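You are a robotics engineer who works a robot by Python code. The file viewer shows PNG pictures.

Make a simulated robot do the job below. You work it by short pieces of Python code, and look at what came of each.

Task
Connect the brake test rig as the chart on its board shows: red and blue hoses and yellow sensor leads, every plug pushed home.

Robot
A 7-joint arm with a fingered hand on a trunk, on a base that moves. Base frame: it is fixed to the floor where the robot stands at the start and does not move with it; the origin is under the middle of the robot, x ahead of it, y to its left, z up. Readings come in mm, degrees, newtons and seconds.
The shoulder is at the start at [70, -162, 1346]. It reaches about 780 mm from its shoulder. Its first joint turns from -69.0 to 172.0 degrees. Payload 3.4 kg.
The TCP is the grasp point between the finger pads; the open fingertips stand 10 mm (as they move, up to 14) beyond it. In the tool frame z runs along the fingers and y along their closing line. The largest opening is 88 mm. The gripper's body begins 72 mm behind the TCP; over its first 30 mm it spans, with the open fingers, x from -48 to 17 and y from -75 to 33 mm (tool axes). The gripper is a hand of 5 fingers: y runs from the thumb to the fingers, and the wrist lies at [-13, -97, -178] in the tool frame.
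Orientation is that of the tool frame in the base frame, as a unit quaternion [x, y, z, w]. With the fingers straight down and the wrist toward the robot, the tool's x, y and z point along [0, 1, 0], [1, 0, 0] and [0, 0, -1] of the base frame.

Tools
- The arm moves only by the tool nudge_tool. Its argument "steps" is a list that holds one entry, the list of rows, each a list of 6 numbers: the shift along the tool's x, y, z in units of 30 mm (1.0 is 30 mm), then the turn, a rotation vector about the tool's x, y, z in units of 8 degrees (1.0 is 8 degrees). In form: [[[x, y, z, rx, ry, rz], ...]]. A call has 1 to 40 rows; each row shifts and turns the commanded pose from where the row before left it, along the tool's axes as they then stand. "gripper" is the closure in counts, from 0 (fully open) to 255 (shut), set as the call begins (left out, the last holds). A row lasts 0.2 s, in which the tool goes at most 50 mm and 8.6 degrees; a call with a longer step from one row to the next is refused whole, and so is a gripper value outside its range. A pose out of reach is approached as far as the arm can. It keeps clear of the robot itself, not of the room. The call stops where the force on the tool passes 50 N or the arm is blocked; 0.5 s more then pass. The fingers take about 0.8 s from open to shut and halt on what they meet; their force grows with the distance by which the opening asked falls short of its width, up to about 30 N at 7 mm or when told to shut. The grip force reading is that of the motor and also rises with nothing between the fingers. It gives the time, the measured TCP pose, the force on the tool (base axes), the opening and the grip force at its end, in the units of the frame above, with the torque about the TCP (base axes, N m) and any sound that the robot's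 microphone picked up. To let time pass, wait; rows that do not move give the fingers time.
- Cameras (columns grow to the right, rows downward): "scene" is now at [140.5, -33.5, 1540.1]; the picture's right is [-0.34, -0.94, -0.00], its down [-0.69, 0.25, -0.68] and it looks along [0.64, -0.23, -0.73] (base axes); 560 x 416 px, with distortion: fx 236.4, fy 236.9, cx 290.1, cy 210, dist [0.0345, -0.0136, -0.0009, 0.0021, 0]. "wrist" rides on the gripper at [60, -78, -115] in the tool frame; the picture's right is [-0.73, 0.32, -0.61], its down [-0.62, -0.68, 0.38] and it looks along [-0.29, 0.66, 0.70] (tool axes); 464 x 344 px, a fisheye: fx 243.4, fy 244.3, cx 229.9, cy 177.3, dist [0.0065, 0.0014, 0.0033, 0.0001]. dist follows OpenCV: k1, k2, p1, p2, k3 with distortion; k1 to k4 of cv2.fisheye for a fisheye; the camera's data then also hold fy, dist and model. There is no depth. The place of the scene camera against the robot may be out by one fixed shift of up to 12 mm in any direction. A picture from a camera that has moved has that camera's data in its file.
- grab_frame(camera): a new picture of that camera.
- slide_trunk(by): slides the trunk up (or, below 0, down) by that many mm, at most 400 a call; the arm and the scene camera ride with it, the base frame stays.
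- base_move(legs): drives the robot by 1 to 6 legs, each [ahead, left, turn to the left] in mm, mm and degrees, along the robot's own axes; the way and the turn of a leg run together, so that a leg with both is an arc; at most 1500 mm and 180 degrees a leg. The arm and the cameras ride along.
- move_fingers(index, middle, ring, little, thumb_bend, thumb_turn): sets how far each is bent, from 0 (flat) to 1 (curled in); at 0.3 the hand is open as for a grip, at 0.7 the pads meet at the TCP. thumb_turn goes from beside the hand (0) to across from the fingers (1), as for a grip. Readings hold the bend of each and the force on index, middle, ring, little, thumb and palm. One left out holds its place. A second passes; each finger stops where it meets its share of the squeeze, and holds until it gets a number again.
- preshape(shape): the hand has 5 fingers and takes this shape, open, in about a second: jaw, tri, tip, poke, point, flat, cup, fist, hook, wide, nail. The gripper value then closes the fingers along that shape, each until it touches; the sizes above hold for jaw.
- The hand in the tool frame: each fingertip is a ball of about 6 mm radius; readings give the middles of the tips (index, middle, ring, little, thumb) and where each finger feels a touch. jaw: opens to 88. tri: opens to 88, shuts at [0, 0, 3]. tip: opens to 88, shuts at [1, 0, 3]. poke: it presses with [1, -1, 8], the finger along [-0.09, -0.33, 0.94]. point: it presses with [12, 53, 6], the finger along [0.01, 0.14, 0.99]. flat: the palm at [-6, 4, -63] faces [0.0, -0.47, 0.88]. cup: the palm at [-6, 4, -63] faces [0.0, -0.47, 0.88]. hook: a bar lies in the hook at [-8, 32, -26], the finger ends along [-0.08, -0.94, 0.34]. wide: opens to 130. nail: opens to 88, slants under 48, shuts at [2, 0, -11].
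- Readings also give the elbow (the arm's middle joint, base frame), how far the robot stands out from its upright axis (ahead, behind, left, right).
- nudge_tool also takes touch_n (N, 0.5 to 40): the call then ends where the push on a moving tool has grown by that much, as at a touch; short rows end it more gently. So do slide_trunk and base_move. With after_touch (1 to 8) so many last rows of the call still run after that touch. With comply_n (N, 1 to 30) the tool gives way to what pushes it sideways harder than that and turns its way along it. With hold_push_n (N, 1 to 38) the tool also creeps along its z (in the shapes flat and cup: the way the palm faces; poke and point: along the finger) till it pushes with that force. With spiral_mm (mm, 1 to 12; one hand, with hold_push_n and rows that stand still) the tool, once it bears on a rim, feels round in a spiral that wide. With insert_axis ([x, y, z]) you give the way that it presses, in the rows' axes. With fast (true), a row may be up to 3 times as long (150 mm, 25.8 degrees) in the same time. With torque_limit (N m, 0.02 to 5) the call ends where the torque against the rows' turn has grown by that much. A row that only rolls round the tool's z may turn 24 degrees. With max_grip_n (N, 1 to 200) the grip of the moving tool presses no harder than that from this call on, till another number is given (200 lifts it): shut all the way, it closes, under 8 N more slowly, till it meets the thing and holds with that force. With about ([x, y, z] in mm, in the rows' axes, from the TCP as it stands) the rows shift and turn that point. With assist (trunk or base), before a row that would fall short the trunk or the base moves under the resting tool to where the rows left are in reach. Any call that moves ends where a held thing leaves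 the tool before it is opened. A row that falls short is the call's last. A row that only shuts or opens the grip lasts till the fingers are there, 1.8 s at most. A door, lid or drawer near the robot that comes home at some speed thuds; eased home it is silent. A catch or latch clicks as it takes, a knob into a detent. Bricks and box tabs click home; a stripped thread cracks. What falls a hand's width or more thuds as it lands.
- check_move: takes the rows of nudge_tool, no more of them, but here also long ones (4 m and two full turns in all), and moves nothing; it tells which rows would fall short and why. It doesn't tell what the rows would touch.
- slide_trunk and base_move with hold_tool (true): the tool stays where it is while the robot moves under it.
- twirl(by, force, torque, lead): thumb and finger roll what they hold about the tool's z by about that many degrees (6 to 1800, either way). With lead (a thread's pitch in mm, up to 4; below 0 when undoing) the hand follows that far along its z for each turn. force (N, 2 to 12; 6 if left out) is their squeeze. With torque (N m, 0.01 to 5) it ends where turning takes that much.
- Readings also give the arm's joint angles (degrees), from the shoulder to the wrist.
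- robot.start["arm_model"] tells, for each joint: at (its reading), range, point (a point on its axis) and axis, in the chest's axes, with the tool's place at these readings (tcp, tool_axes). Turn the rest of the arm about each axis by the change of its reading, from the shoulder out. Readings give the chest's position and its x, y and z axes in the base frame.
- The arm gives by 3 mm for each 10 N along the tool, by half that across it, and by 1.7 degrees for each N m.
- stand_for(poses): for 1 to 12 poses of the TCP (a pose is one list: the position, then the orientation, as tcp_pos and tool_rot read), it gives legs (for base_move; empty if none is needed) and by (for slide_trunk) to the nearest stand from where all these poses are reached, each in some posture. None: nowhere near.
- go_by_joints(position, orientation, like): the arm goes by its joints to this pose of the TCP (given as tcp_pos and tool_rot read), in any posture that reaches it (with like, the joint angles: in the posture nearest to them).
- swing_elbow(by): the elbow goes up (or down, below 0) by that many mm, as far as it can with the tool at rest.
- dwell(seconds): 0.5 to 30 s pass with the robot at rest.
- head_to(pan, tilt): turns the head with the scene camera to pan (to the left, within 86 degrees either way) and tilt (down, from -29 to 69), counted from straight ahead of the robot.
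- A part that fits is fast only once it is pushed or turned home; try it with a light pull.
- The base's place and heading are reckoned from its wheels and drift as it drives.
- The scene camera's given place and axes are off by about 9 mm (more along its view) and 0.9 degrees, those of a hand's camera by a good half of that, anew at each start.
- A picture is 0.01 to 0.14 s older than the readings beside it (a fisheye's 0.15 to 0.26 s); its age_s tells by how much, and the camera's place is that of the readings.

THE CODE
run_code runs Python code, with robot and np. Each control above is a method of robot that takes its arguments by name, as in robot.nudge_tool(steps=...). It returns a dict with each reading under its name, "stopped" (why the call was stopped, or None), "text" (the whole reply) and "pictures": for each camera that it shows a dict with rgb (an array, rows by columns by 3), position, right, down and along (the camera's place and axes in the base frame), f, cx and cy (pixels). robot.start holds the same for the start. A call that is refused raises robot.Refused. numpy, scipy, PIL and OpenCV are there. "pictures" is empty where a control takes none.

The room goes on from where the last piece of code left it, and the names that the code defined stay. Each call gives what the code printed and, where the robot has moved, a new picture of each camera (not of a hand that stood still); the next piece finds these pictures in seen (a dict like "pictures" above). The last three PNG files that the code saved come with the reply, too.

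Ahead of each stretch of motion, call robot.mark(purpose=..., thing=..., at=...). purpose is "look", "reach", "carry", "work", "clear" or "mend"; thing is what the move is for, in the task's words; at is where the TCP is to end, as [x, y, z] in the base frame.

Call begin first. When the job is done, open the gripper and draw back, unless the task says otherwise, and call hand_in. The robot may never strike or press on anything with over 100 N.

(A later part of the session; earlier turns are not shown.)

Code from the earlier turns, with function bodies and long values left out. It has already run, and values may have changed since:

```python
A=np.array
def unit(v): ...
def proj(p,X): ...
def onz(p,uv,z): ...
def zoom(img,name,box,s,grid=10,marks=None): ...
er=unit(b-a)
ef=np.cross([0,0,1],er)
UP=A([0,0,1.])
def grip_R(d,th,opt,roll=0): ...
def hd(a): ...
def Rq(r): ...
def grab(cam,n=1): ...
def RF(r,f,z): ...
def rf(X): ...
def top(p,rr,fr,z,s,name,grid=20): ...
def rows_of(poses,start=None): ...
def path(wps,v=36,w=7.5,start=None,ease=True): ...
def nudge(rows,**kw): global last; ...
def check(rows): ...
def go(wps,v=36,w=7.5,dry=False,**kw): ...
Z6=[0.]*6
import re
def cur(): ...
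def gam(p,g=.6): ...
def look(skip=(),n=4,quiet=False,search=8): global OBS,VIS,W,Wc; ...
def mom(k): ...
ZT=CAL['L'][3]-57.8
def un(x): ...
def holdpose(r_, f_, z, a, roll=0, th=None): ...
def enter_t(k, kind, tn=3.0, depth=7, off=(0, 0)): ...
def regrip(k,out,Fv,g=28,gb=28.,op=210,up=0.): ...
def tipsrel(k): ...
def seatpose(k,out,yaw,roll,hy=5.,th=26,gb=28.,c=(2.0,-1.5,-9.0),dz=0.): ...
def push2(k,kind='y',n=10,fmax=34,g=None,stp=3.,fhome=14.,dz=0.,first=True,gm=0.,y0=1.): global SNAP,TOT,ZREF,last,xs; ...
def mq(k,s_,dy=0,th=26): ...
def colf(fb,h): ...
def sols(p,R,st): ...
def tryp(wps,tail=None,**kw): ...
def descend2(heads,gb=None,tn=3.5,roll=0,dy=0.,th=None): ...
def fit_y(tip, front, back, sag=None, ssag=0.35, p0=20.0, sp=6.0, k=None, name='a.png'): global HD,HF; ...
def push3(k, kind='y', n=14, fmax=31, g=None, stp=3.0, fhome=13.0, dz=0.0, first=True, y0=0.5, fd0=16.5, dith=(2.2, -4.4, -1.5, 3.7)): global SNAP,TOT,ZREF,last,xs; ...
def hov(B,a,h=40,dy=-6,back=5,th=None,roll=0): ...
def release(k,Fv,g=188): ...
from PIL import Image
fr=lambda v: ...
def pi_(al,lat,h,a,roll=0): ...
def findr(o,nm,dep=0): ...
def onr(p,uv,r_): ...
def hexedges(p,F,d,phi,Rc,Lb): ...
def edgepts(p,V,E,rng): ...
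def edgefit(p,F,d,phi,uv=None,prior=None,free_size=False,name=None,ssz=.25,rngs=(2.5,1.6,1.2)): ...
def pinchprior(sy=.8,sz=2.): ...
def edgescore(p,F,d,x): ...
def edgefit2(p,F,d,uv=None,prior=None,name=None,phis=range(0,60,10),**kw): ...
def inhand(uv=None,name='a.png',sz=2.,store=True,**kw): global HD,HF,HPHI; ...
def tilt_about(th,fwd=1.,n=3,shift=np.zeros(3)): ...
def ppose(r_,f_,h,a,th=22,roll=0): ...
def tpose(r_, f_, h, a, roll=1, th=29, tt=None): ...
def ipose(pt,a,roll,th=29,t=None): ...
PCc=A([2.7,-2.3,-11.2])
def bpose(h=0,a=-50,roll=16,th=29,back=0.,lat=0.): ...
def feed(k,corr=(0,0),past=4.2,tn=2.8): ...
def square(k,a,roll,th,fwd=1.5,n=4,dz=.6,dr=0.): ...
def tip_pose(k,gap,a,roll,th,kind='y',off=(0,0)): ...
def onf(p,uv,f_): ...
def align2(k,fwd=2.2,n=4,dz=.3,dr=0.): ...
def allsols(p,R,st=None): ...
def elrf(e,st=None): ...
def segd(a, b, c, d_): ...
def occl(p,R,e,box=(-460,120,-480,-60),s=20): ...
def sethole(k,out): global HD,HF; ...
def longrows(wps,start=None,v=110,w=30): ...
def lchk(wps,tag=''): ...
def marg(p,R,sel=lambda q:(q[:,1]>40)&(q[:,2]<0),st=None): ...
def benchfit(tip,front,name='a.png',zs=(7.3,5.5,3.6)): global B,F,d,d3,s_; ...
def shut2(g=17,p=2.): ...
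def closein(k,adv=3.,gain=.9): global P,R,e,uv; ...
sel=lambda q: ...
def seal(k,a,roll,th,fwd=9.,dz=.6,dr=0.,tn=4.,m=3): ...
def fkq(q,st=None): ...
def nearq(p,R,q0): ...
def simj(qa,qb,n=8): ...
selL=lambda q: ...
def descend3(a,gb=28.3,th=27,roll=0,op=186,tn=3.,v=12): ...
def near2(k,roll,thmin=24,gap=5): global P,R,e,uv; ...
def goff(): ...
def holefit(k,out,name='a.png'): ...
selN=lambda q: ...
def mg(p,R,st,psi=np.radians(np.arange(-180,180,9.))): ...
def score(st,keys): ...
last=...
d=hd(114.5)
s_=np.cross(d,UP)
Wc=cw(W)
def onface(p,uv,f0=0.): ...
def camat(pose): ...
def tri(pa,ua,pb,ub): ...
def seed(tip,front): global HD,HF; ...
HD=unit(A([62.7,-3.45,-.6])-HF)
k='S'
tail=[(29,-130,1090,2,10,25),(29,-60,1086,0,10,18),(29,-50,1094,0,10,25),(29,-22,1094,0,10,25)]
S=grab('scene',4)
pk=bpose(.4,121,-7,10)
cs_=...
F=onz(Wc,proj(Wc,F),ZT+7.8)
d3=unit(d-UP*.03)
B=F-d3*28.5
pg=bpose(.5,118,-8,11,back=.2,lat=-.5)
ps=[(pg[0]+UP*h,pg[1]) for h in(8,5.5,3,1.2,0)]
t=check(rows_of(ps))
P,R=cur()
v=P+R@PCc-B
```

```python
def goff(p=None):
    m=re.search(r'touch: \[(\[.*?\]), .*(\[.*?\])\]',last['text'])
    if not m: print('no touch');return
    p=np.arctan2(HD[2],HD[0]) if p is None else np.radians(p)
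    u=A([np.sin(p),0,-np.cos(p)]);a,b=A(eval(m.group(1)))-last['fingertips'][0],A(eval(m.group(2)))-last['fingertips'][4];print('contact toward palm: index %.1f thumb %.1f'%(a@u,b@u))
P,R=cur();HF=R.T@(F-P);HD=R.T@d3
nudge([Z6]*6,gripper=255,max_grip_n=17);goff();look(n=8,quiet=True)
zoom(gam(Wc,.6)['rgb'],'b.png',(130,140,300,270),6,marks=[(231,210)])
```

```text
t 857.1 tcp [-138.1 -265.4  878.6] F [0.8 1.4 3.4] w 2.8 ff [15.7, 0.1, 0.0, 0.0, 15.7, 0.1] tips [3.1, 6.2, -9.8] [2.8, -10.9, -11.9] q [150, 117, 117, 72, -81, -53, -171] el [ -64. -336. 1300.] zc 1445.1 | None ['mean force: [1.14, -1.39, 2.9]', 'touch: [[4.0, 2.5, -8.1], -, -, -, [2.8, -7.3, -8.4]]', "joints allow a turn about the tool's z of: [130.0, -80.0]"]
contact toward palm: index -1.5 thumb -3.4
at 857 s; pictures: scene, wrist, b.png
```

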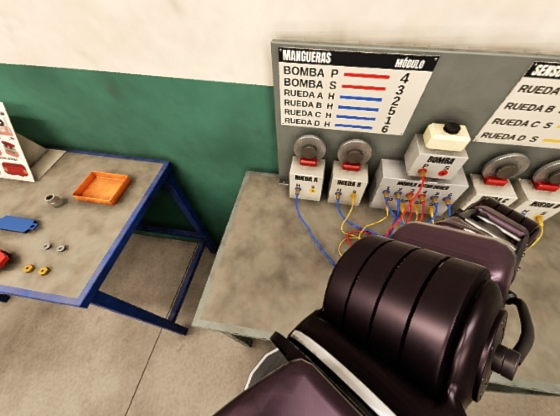

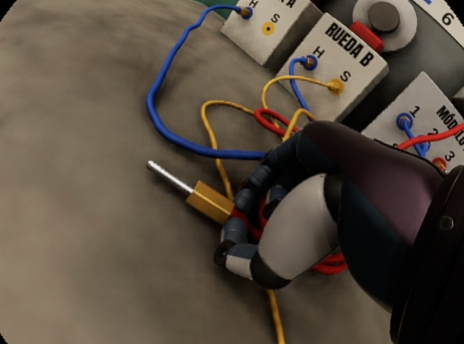

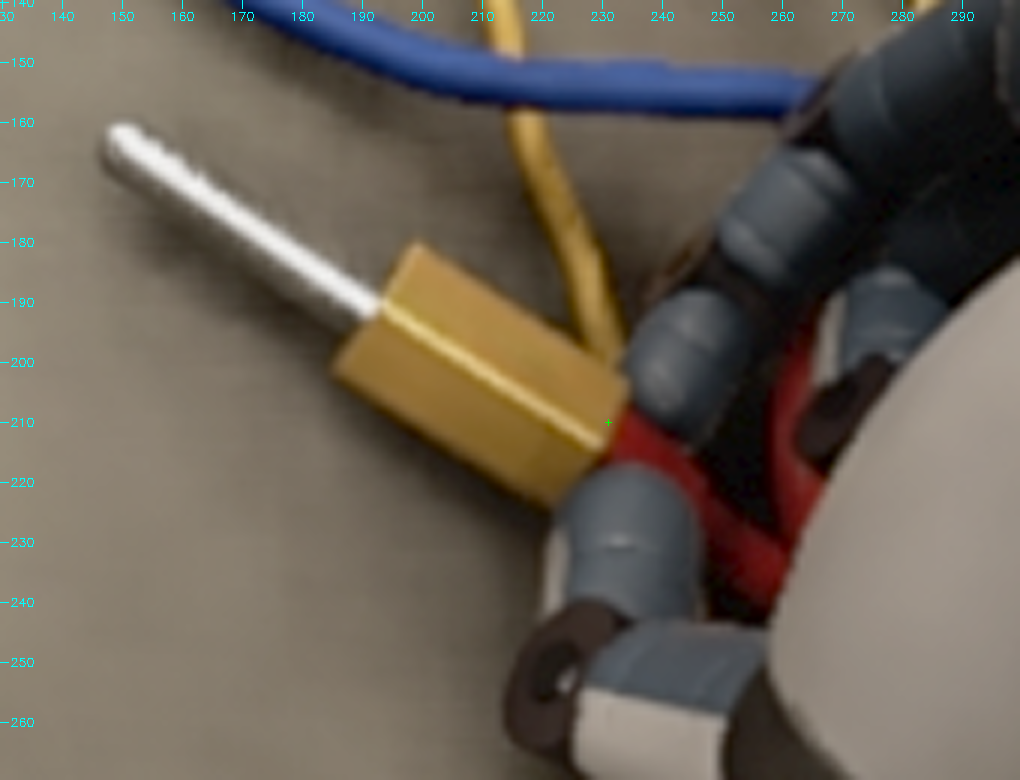

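```python
P,R=cur();c0=P+R@PCc;z0=(A(last['tcp_pos'])+Rq(last)@PCc)[2];Rg=grip_R(hd(118),12,'A',-4)
robot.mark(purpose='mend',thing='grip on the red plug',at=(P-UP*2.3).tolist())
nudge([Z6,Z6]+rows_of([(c0-UP*1.2-Rg@PCc,Rg),(c0-UP*2.4-Rg@PCc,Rg)]),gripper=212);sk=z0-(A(last['tcp_pos'])+Rq(last)@PCc)[2];print('sank',sk)
if 1.2<sk<3.4:
    nudge([Z6]*6,gripper=255,max_grip_n=17);goff()
look(n=8,quiet=True)
zoom(gam(Wc,.6)['rgb'],'b.png',(130,140,300,270),6,marks=[(231,210)])
```

```text
t 859.4 tcp [-137.1 -266.6  876.9] F [-0.2  2.2  5. ] w 16.6 ff [0.3, 0.0, 0.0, 0.0, 0.0, 0.1] tips [1.1, 13.7, -11.2] [1.3, -15.2, -10.9] q [151, 116, 116, 72, -82, -49, -168] el [ -70. -327. 1302.] zc 1446.3 | None ["joints allow a turn about the tool's z of: [80.0, -70.0]"]
sank 1.4615495670531118
t 861.5 tcp [-138.2 -263.4  876.1] F [0.6 3.2 5.2] w 7.8 ff [12.4, 0.1, 0.0, 0.0, 13.4, 0.0] tips [3.2, 10.3, -11.1] [2.7, -5.4, -12.1] q [151, 116, 116, 72, -82, -48, -168] el [ -70. -327. 1302.] zc 1445.9 | None ['mean force: [1.78, -1.01, 5.24]', 'touch: [[3.5, 6.8, -10.3], -, -, -, [3.1, -2.8, -10.6]]', "joints allow a turn about the tool's z of: [80.0, -70.0]"]
contact toward palm: index -0.7 thumb -1.4
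at 862 s; pictures: scene, wrist, b.png
```

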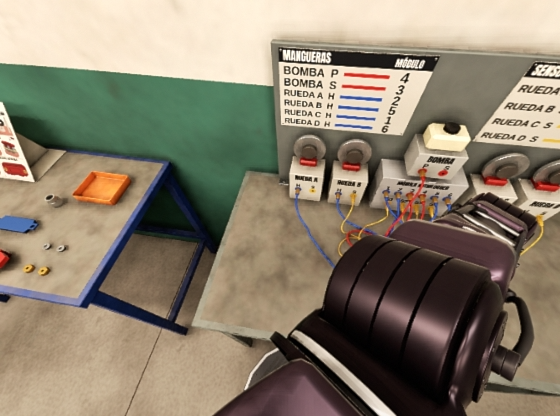

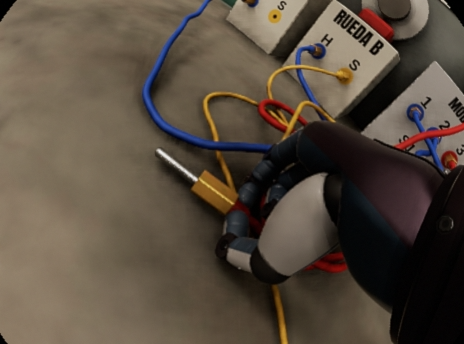

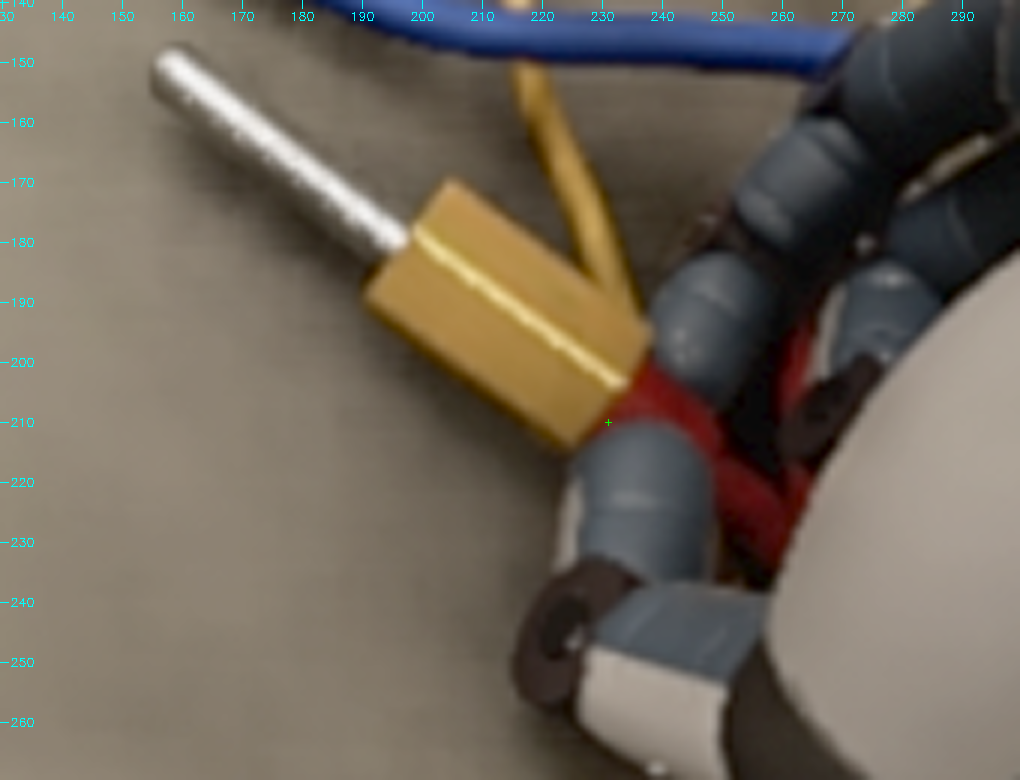

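```python
robot.mark(purpose='carry',thing='red hose plug to BOMBA S',at=RF(29,-80,1085).tolist())
wp=[holdpose(-146,-271,900,118,-3,15),holdpose(-168,-286,914,121,-2,22)]
if tryp(wp,v=10,w=3): go(wp,v=10,w=3);goff()
look(n=8,quiet=True)
zoom(gam(Wc,.6)['rgb'],'b.png',(130,120,320,270),6,marks=[(231,210)])
```

```text
6 every row is in reach
t 863.1 tcp [-168.4 -288.6  901.6] F [2.5 3.9 1.1] w 5.5 ff [15.1, 0.0, 0.0, 0.0, 13.5, 0.0] tips [4.1, 9.6, -11.6] [0.9, -6.1, -12.0] q [151, 111, 114, 79, -91, -50, -158] el [ -71. -315. 1320.] zc 1446.2 | None ['touch: [[4.0, 6.5, -9.1], -, -, -, [3.3, -3.0, -9.3]]', "joints allow a turn about the tool's z of: [80.0, -70.0]"]
contact toward palm: index -2.5 thumb -2.1
at 863 s; pictures: scene, wrist, b.png
```

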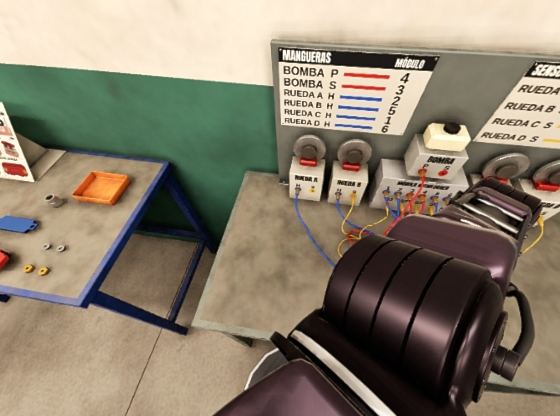

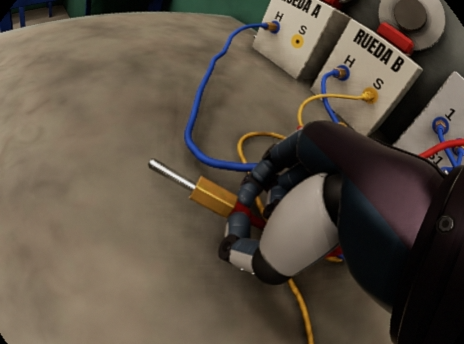

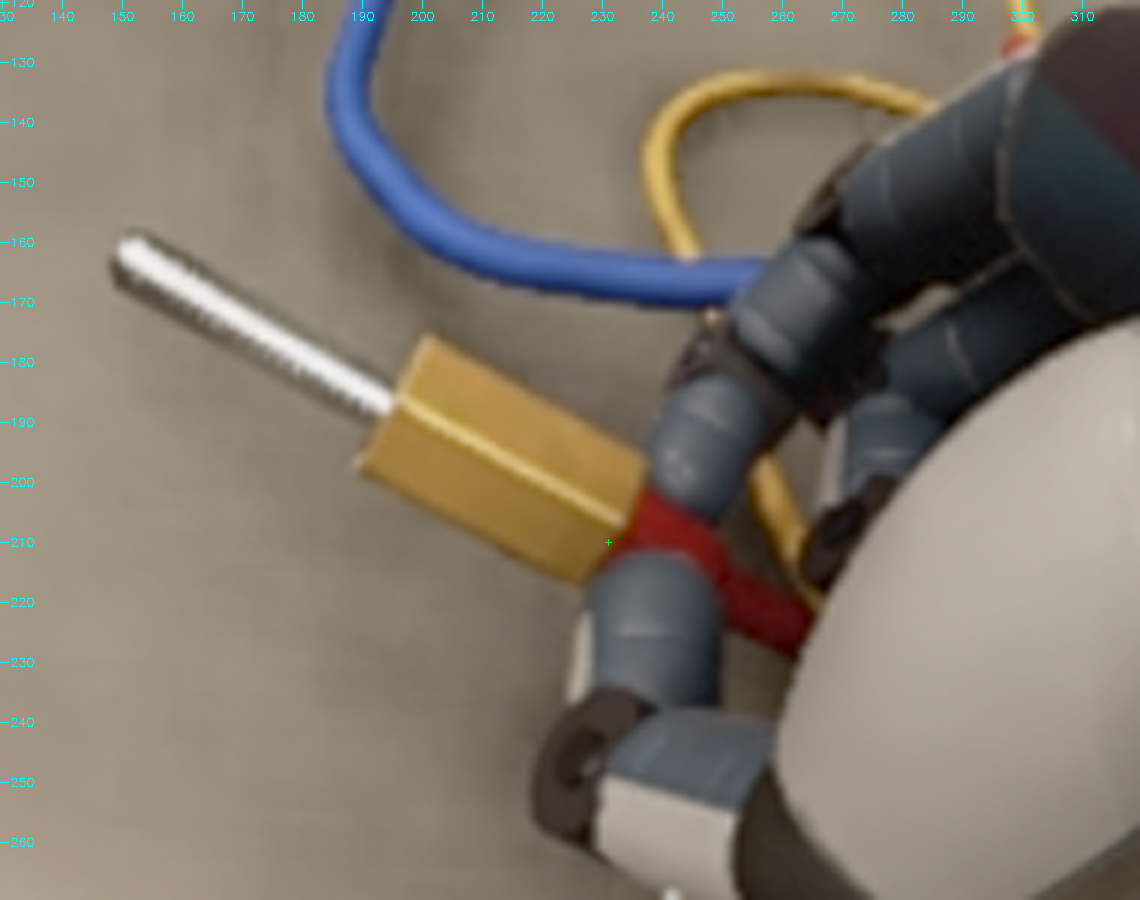

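```python
S0=S;S=grab('scene',6)
a=zoom(S0['rgb'],None,(320,160,470,270),5,grid=20);b=zoom(S['rgb'],None,(320,160,470,270),5,grid=20);Image.fromarray(np.hstack([a,b])).save('a.png')
zoom(gam(Wc,.55)['rgb'],'b.png',(200,60,464,344),4,grid=20)
print(last['ft_force'],last['wrist_torque'])
```

```text
[2.7, -3.7, 1.1] [-0.03, -0.08, 0.02]
at 863 s; pictures: a.png, b.png
```

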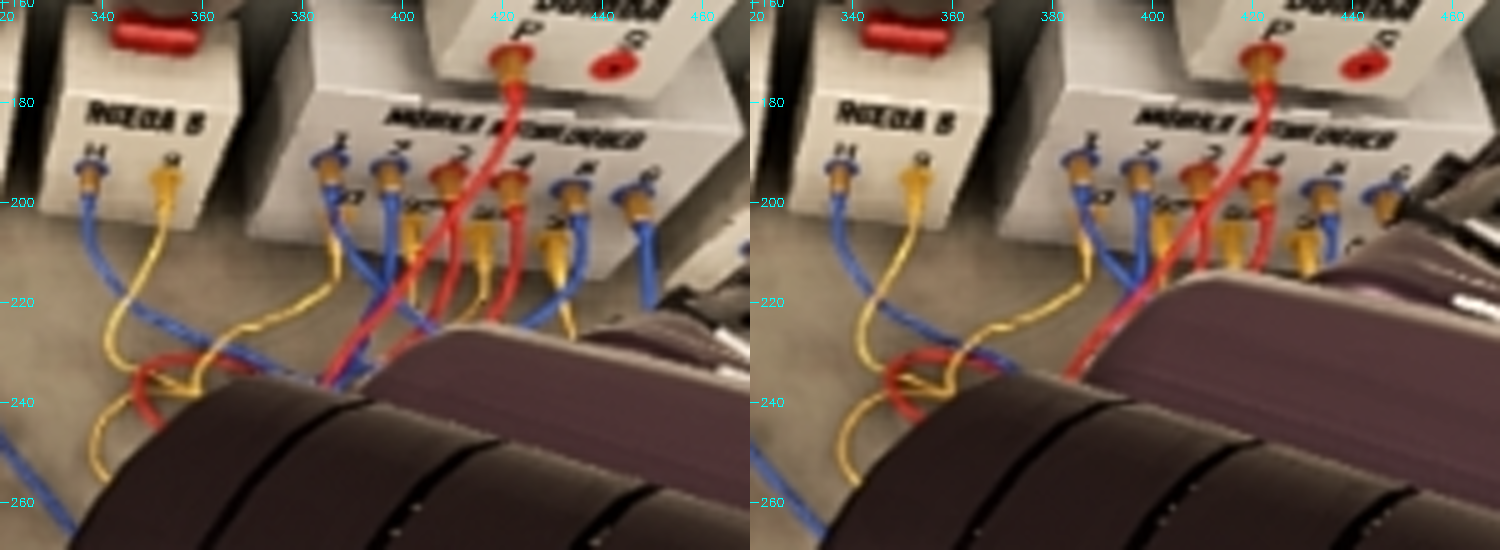

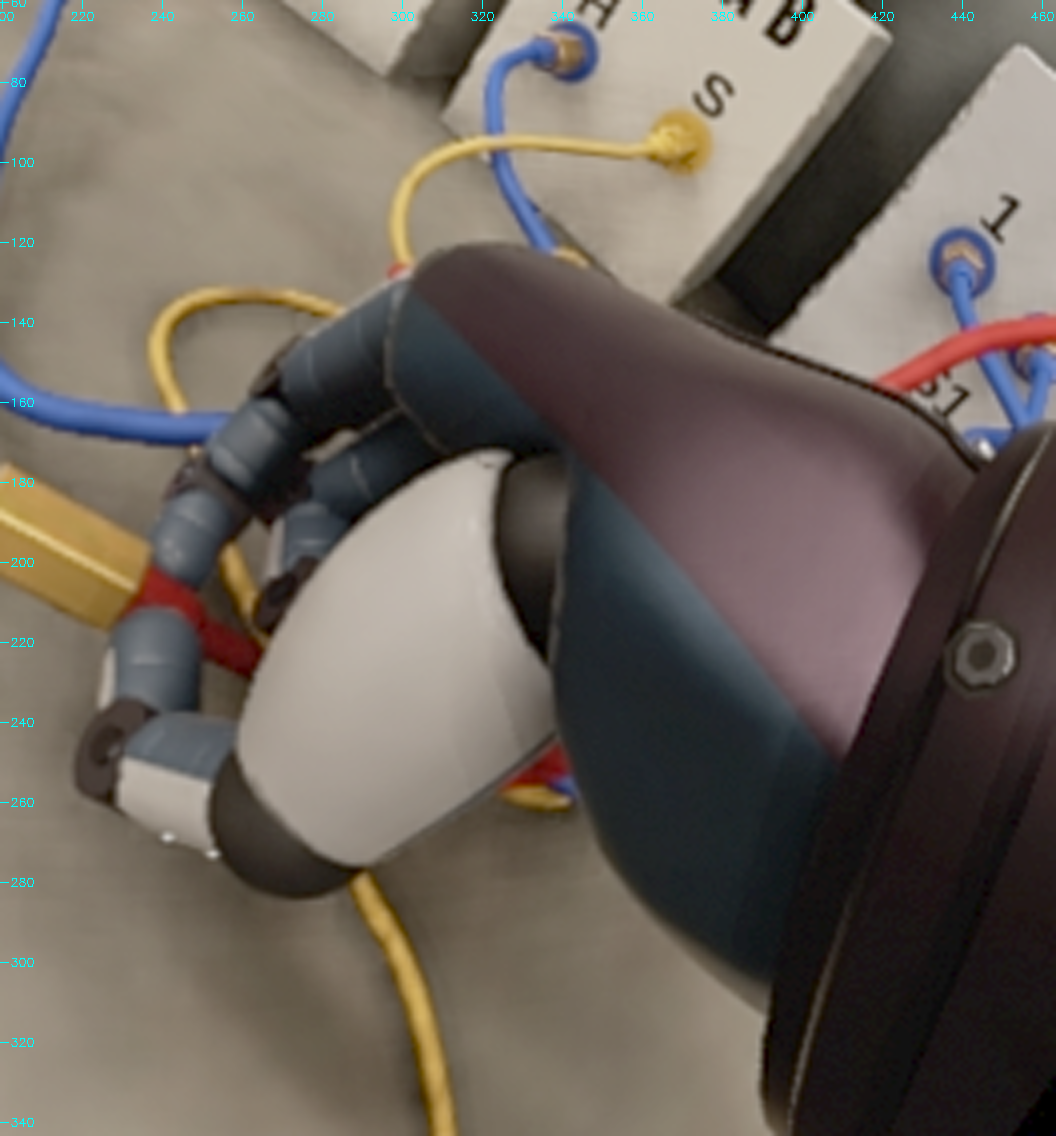

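```python
r_=robot.grab_frame(camera='wrist');print(r_.keys());print(r_['text'][:600])
```

```text
dict_keys(['stopped', 'text', 'taken', 'pictures'])
taken
at 863 s; pictures: none, as the robot has not moved
```

```python
Fs=[];Ms=[]
for i in range(4):
    last=robot.dwell(seconds=.5);Fs.append(last['ft_force']);Ms.append(last['wrist_torque'])
print(Fs,Ms);P,R=cur();Fv=np.mean(Fs,0);M=np.mean(Ms,0)*1000;Ft=R.T@Fv;p0=R.T@np.cross(Fv,M)/(Fv@Fv)
print('tool F',Ft,'line through',p0);print([(p0+unit(Ft)*t).round(1).tolist() for t in(0,20,40,60)]);goff();print(last['fingertips'],last['finger forces'] if 'finger forces' in last else '')
```

```text
[[2.1, -3.2, 0.9], [1.7, -3.9, 0.6], [1.7, -3.4, 1.5], [2.0, -2.5, 0.5]] [[0.03, -0.04, -0.01], [-0.01, -0.03, 0.0], [-0.04, -0.01, -0.01], [0.01, -0.03, -0.01]]
tool F [-3.   1.3 -2.1] line through [-1.3  3.2  3.9]
[[-1.3, 3.2, 3.9], [-16.7, 10.1, -7.0], [-32.0, 16.9, -17.8], [-47.3, 23.7, -28.7]]
contact toward palm: index -2.2 thumb -2.1
[[4.1, 9.6, -11.6], [-7.4, -0.7, -49.1], [-21.8, -4.0, -55.1], [-31.4, -3.9, -58.8], [0.9, -6.1, -12.0]] [15.1, 0.1, 0.0, 0.0, 13.3, 0.0]
at 865 s; pictures: scene, wrist
```

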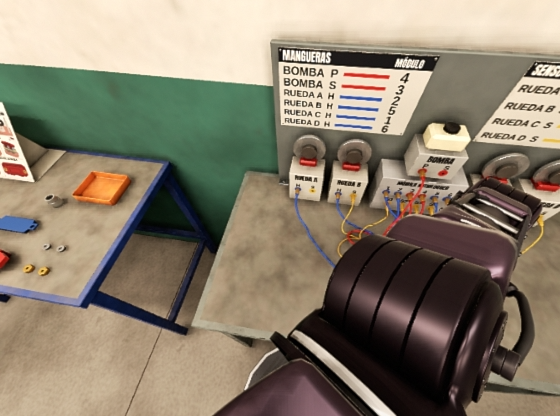

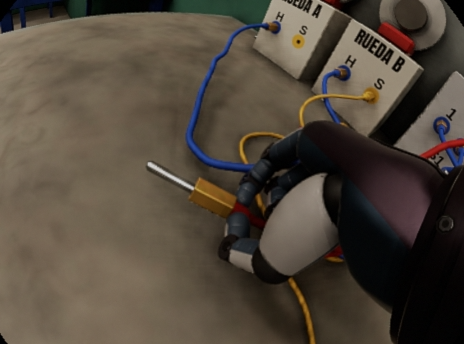

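```python
P,R=cur();c0=P+R@A([2.5,1.7,-11.8]);Rg=grip_R(hd(120),15,'A',-4);c1=c0*[1,1,0]+UP*(ZT+10.5)+unit(Fv*[1,1,0])*2
pg=(c1-Rg@A([2.5,1.7,-11.8]),Rg)
robot.mark(purpose='mend',thing='red plug: lay down to free the finger and regrip',at=pg[0].tolist())
go([pg],v=8,w=3,touch_n=4.5)
look(n=4,quiet=True);zoom(gam(Wc,.6)['rgb'],'b.png',(130,120,320,270),6,marks=[(231,210)])
```

```text
t 866.6 tcp [-167.7 -284.4  880.1] F [3.2 4.1 3.1] w 5.1 ff [15.0, 0.1, 0.0, 0.0, 13.1, 0.0] tips [4.1, 9.6, -11.6] [0.9, -6.1, -12.0] q [152, 115, 115, 77, -83, -49, -170] el [ -70. -325. 1303.] zc 1446.3 | None ['touch: [[3.8, 7.1, -9.0], -, -, -, [3.0, -2.8, -9.0]]', "joints allow a turn about the tool's z of: [80.0, -80.0]"]
at 867 s; pictures: scene, wrist, b.png
```

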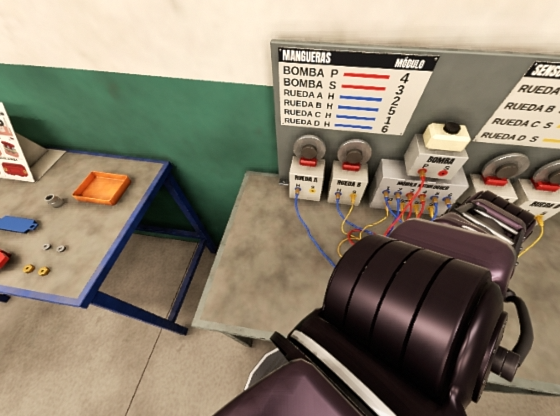

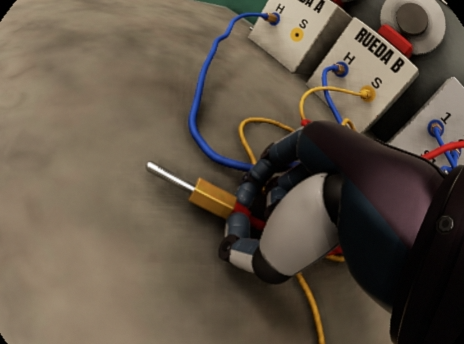

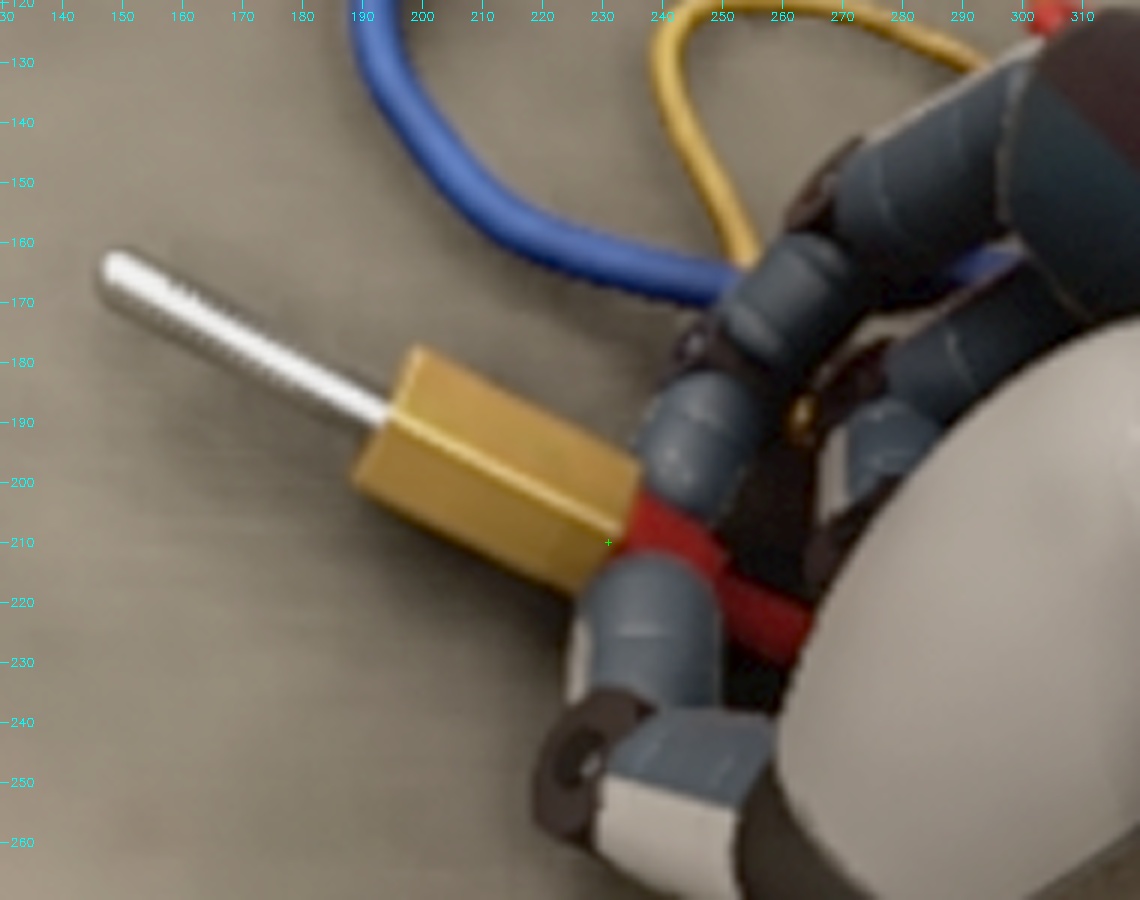

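```python
nudge([Z6,Z6,Z6],gripper=186);mom(k)
P,R=cur();u_=unit(A(last['ft_force'])*[1,1,0]) if np.linalg.norm(last['ft_force'][:2])>2 else -hd(120)*0
go([(P+UP*18+u_*6,R),(P+UP*55+u_*10,R)],v=14,touch_n=5)
look(n=8,quiet=True);zoom(gam(Wc,.55)['rgb'],'b.png',(110,100,400,344),4,grid=20)
```

```text
t 869.3 tcp [-165.4 -283.   882.3] F [0.9 0.7 1.8] w 25.9 ff [0.8, 0.0, 0.1, 0.0, 0.0, 0.0] tips [0.3, 19.5, -9.8] [1.7, -18.6, -11.3] q [152, 115, 115, 77, -83, -49, -170] el [ -74. -326. 1302.] zc 1445.0 | None ['mean force: [0.74, -1.84, 1.85]', 'touch: [[-0.2, 15.1, -7.0], -, -, -, -]', "joints allow a turn about the tool's z of: [80.0, -80.0]"]
F [1.2 1.  1.8] M about hole [-227.1   58.2  124.5]
t 872.2 tcp [-168.2 -285.9  934.1] F [ 0.6 -0.4  0. ] w 24.3 ff [0.0, 0.0, 0.0, 0.0, 0.0, 0.0] tips [1.5, 18.1, -10.3] [0.6, -17.8, -11.0] q [170, 103, 86, 92, -72, -61, -173] el [ -91. -280. 1350.] zc 1444.9 | None ["joints allow a turn about the tool's z of: [120.0, -10.0]"]
at 872 s; pictures: scene, wrist, b.png
```

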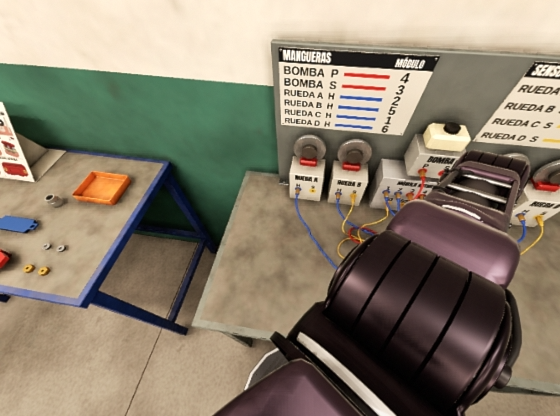

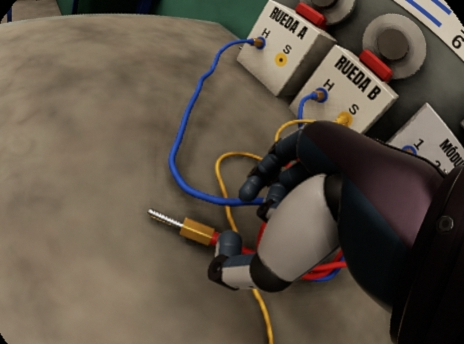

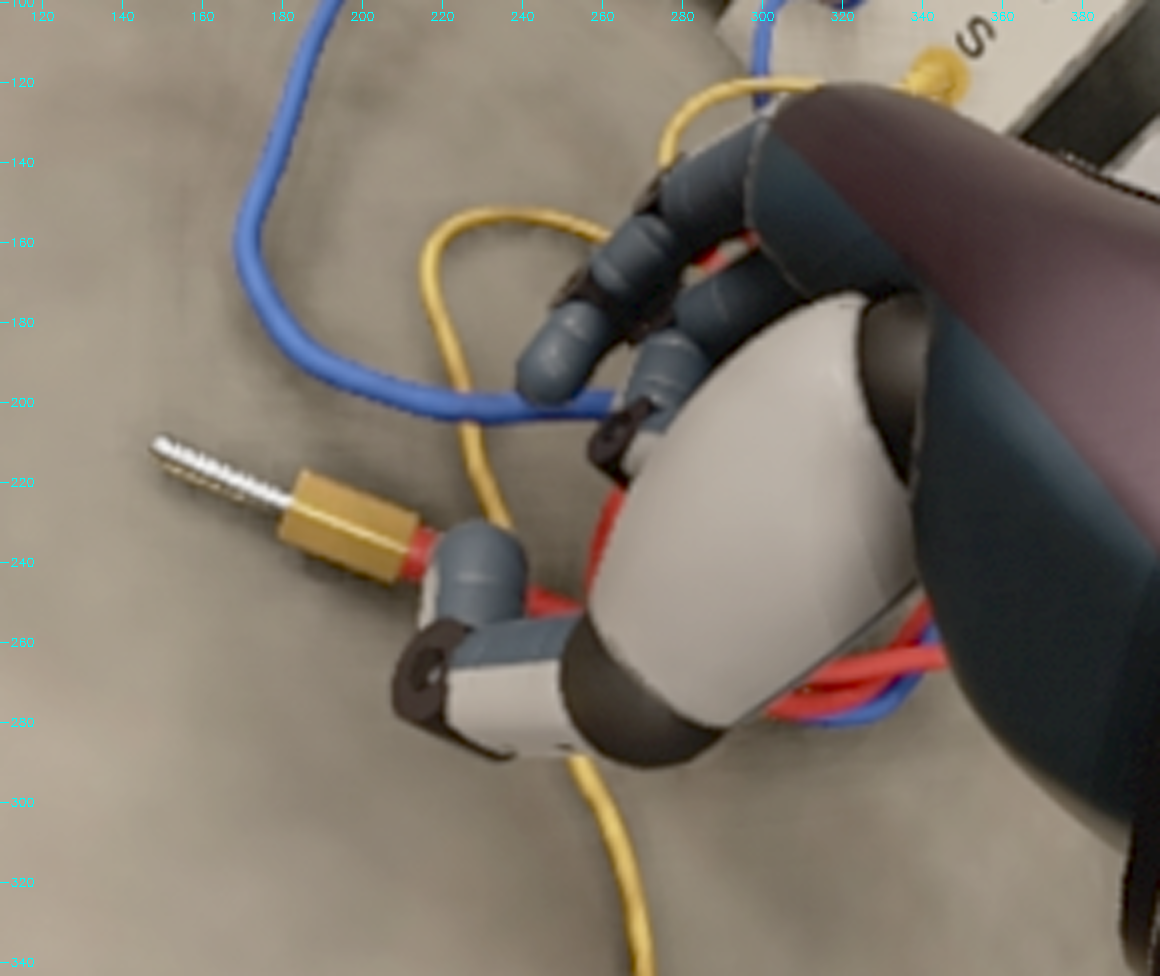

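```python
benchfit((149.5,211),(182,225.5),name='a.png')
top(gam(Wc,.6),(-300,0),(-380,-100),ZT+7,4,'c.png',20)
S=grab('scene',6);zoom(S['rgb'],'b.png',(300,160,470,280),7,grid=20)
```

```text
F [-191.8 -290.4  888.4] pitch -3.7 heading 125.7 [53.   7.7 23.7 27. ] [0.2 0.3 0.5 1.3 2.1] B [-168.7 -273.8  890.2] h 9.4
at 872 s; pictures: a.png, c.png, b.png
```

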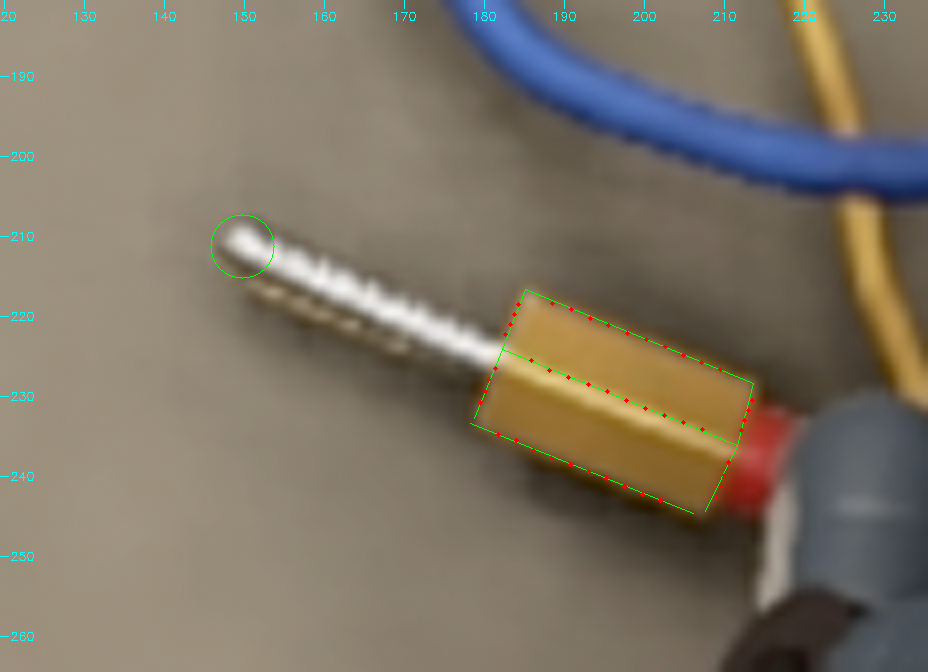

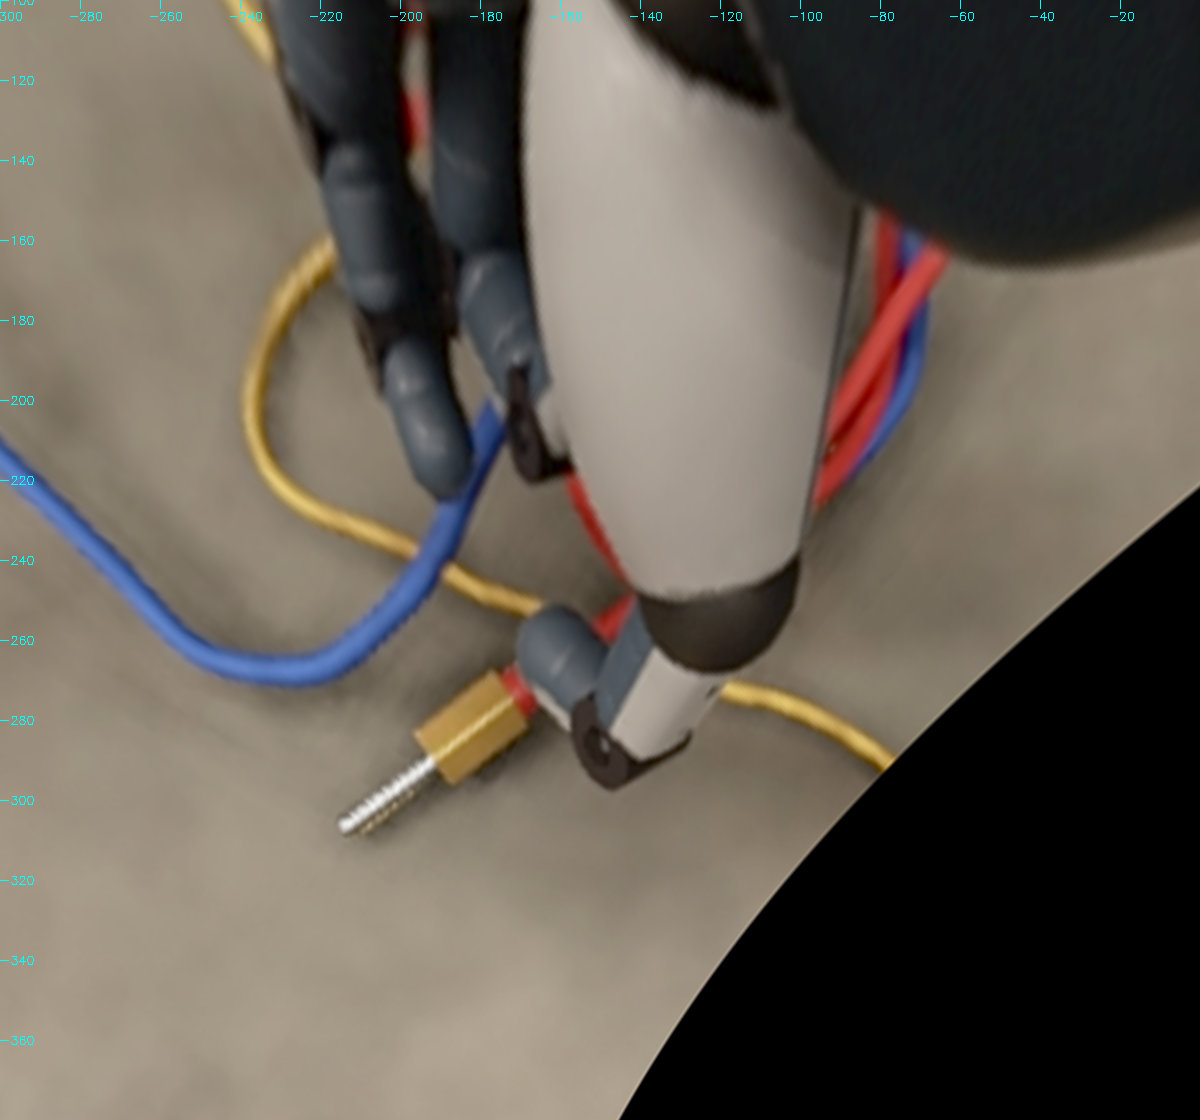

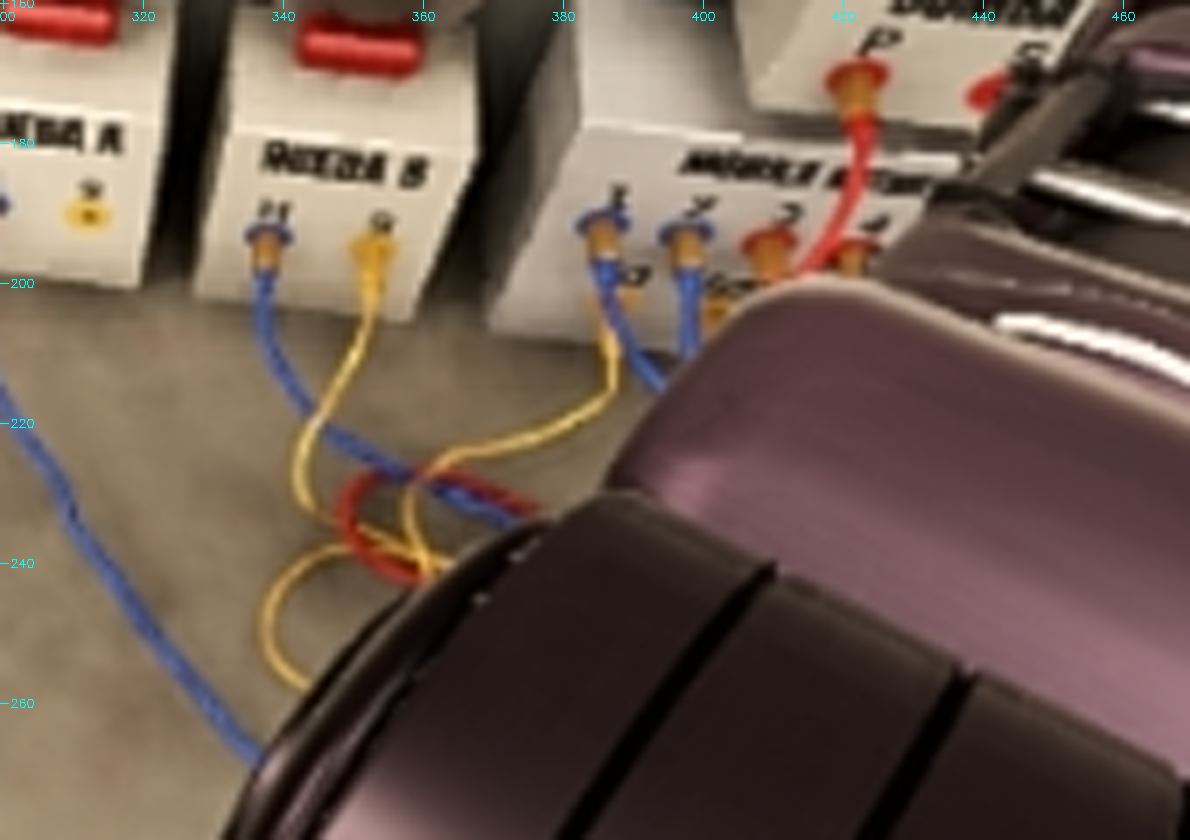

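```python
a_=np.degrees(np.arctan2(-(d@er),d@ef))
def S_carry(): return [holdpose(*c) for c in [(-195,-297,910,130,0,30),(-243,-378,935,147,0,36),(-264,-428,942,151,0,37),(-160,-390,962,112,0,36),(-45,-315,990,64,2,35),(20,-220,1045,22,6,32)]+tail]
p1,p2,p3=bpose(25,a_,-2,25,back=-22),bpose(1,a_,-2,26,back=-22),bpose(-.3,a_,-2,26,back=0)
lchk([p1,p2,p3]+S_carry())
for p_ in [p2,p3]+S_carry()[:3]: print(allsols(*p_))
```

```text
16 every row is in reach
['out 32 [-34, 12, 48, 68, 94, -55, -65]', 'outflip 42 [-24, 63, -66, 68, 74, 47, 34]']
['out 34 [-32, 60, -51, 62, -121, -44, -137]', 'outflip 41 [-23, 63, -67, 62, 70, 49, 40]']
['out 32 [-34, 65, -51, 73, -120, -43, -139]', 'outflip 42 [-22, 68, -70, 73, 70, 48, 38]']
['out 28 [-37, 67, -47, 87, -135, -35, -141]', 'mid 0 [-34, 2, 52, 87, 79, -81, -59]', 'outflip 47 [-13, 71, -80, 87, 63, 44, 29]']
['out 23 [-42, 63, -41, 96, -138, -27, -146]', 'mid 14 [-44, 3, 38, 96, 85, -70, -58]', 'outflip 48 [-12, 70, -83, 96, 68, 40, 17]']
at 872 s; pictures: scene, wrist
```

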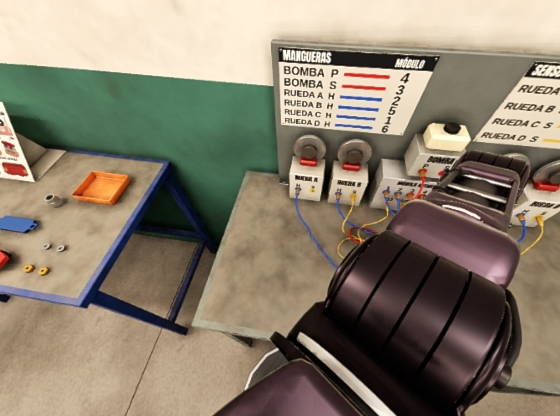

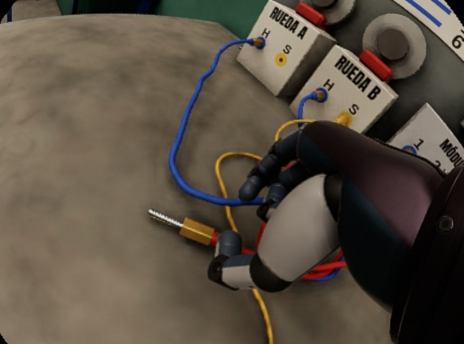

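```python
robot.mark(purpose='reach',thing='red plug',at=p3[0].tolist())
ps=path([p1],v=14,w=4,ease=False)+[(p2[0]+UP*h,p2[1]) for h in(15,8,3,1)]
t=check(rows_of(ps));print(t[:100])
if t.startswith('every'): nudge(rows_of(ps),touch_n=4,gripper=180)
look(n=6);P,R=cur();v=P+R@PCc-B;print('pinch - boot: back %.1f lat %.1f up %.1f'%(-(v@d),v@s_,v[2]))
zoom(gam(Wc,.6)['rgb'],'b.png',(150,120,340,300),5,marks=[proj(Wc,F),proj(Wc,F-d3*23.4),proj(Wc,F+d3*27)])
```

```text
every row is in reach
fingertips at the last pose, as now bent (base frame): [[708.0, 3.0, 890.0], [
t 875.3 tcp [-191.3 -287.9  880.6] F [-1.1 -1.   1.1] w 25.8 ff [0.1, 0.0, 0.1, 0.0, 0.1, 0.1] tips [1.6, 19.2, -9.7] [1.4, -20.7, -10.8] q [160, 115, 107, 69, -102, -49, -148] el [ -86. -318. 1296.] zc 1444.9 | None ["joints allow a turn about the tool's z of: [70.0, -50.0]"]
vis [-191.6 -287.1  880.9] cam [-145.7 -357.3 1004.8] {'AS': [-0.0, 0.0]} []
pinch - boot: back -23.9 lat -0.2 up 1.9
at 875 s; pictures: scene, wrist, b.png
```

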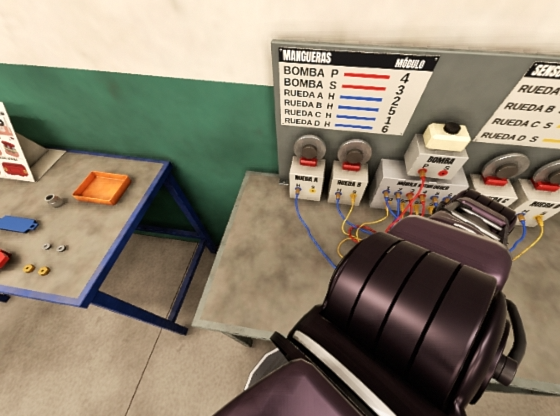

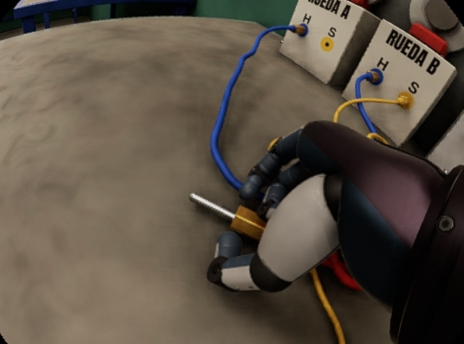

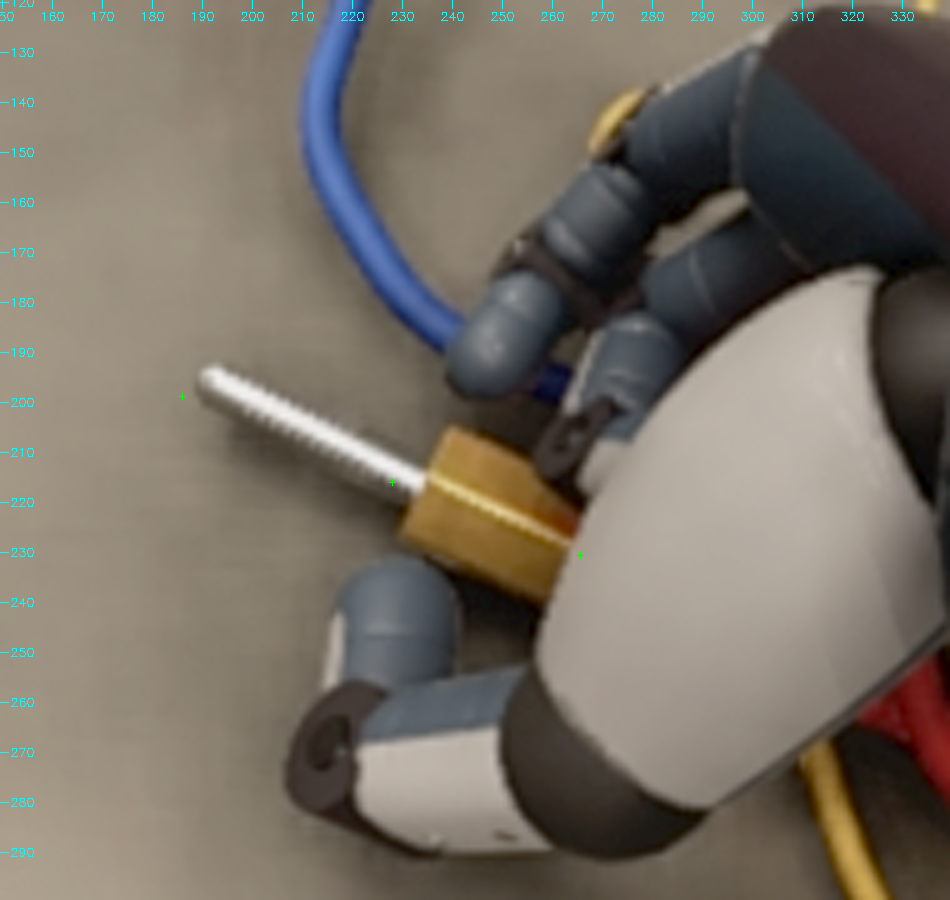

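```python
F=onz(Wc,A([234.,217.]),ZT+7.6);T_=onz(Wc,A([192.3,196.5]),ZT+6);d=unit((T_-F)*[1,1,0]);d3=unit(d-UP*.045);s_=np.cross(d,UP);B=F-d3*28.5;a_=np.degrees(np.arctan2(-(d@er),d@ef));print(rf(B),a_,np.linalg.norm(T_-F))
p3=bpose(0,a_,-2,26,back=0)
go([p3],v=6,w=2,touch_n=4.5)
look(n=6);P,R=cur();v=P+R@PCc-B;print('pinch - boot: back %.1f lat %.1f up %.1f'%(-(v@d),v@s_,v[2]))
zoom(gam(Wc,.6)['rgb'],'b.png',(130,140,300,270),6,marks=[(193,194.5),(231,210),proj(Wc,F),proj(Wc,F-d3*23.4),proj(Wc,F+d3*27)])
```

```text
[-165.3 -272.9  889.7] 120.90678278119798 27.819466939484457
t 876.9 tcp [-179.3 -278.5  879.7] F [ 0.8 -0.1  2.4] w 25.9 ff [0.0, 1.8, 0.0, 0.1, 0.0, 0.1] tips [1.6, 19.2, -9.7] [1.4, -20.7, -10.8] q [157, 116, 111, 67, -102, -49, -145] el [ -79. -324. 1294.] zc 1445.1 | stopped in row 5: the force on the tool changed by as much as was asked; the commanded pose now lies on the row's line, as far along as the tool got ['touch: [-, [-10.9, 2.6, -21.0], -, -, -]', "joints allow a turn about the tool's z of: [70.0, -40.0]", "stopped in row 5: the force on the tool changed by as much as was asked; the commanded pose now lies on the row's line, as far along as the tool got"]
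vis [-179.8 -279.7  880.2] cam [-138.1 -351.4 1004.7] {'AS': [0.0, 0.0]} []
pinch - boot: back -13.4 lat -0.9 up 1.7
at 877 s; pictures: scene, wrist, b.png
```

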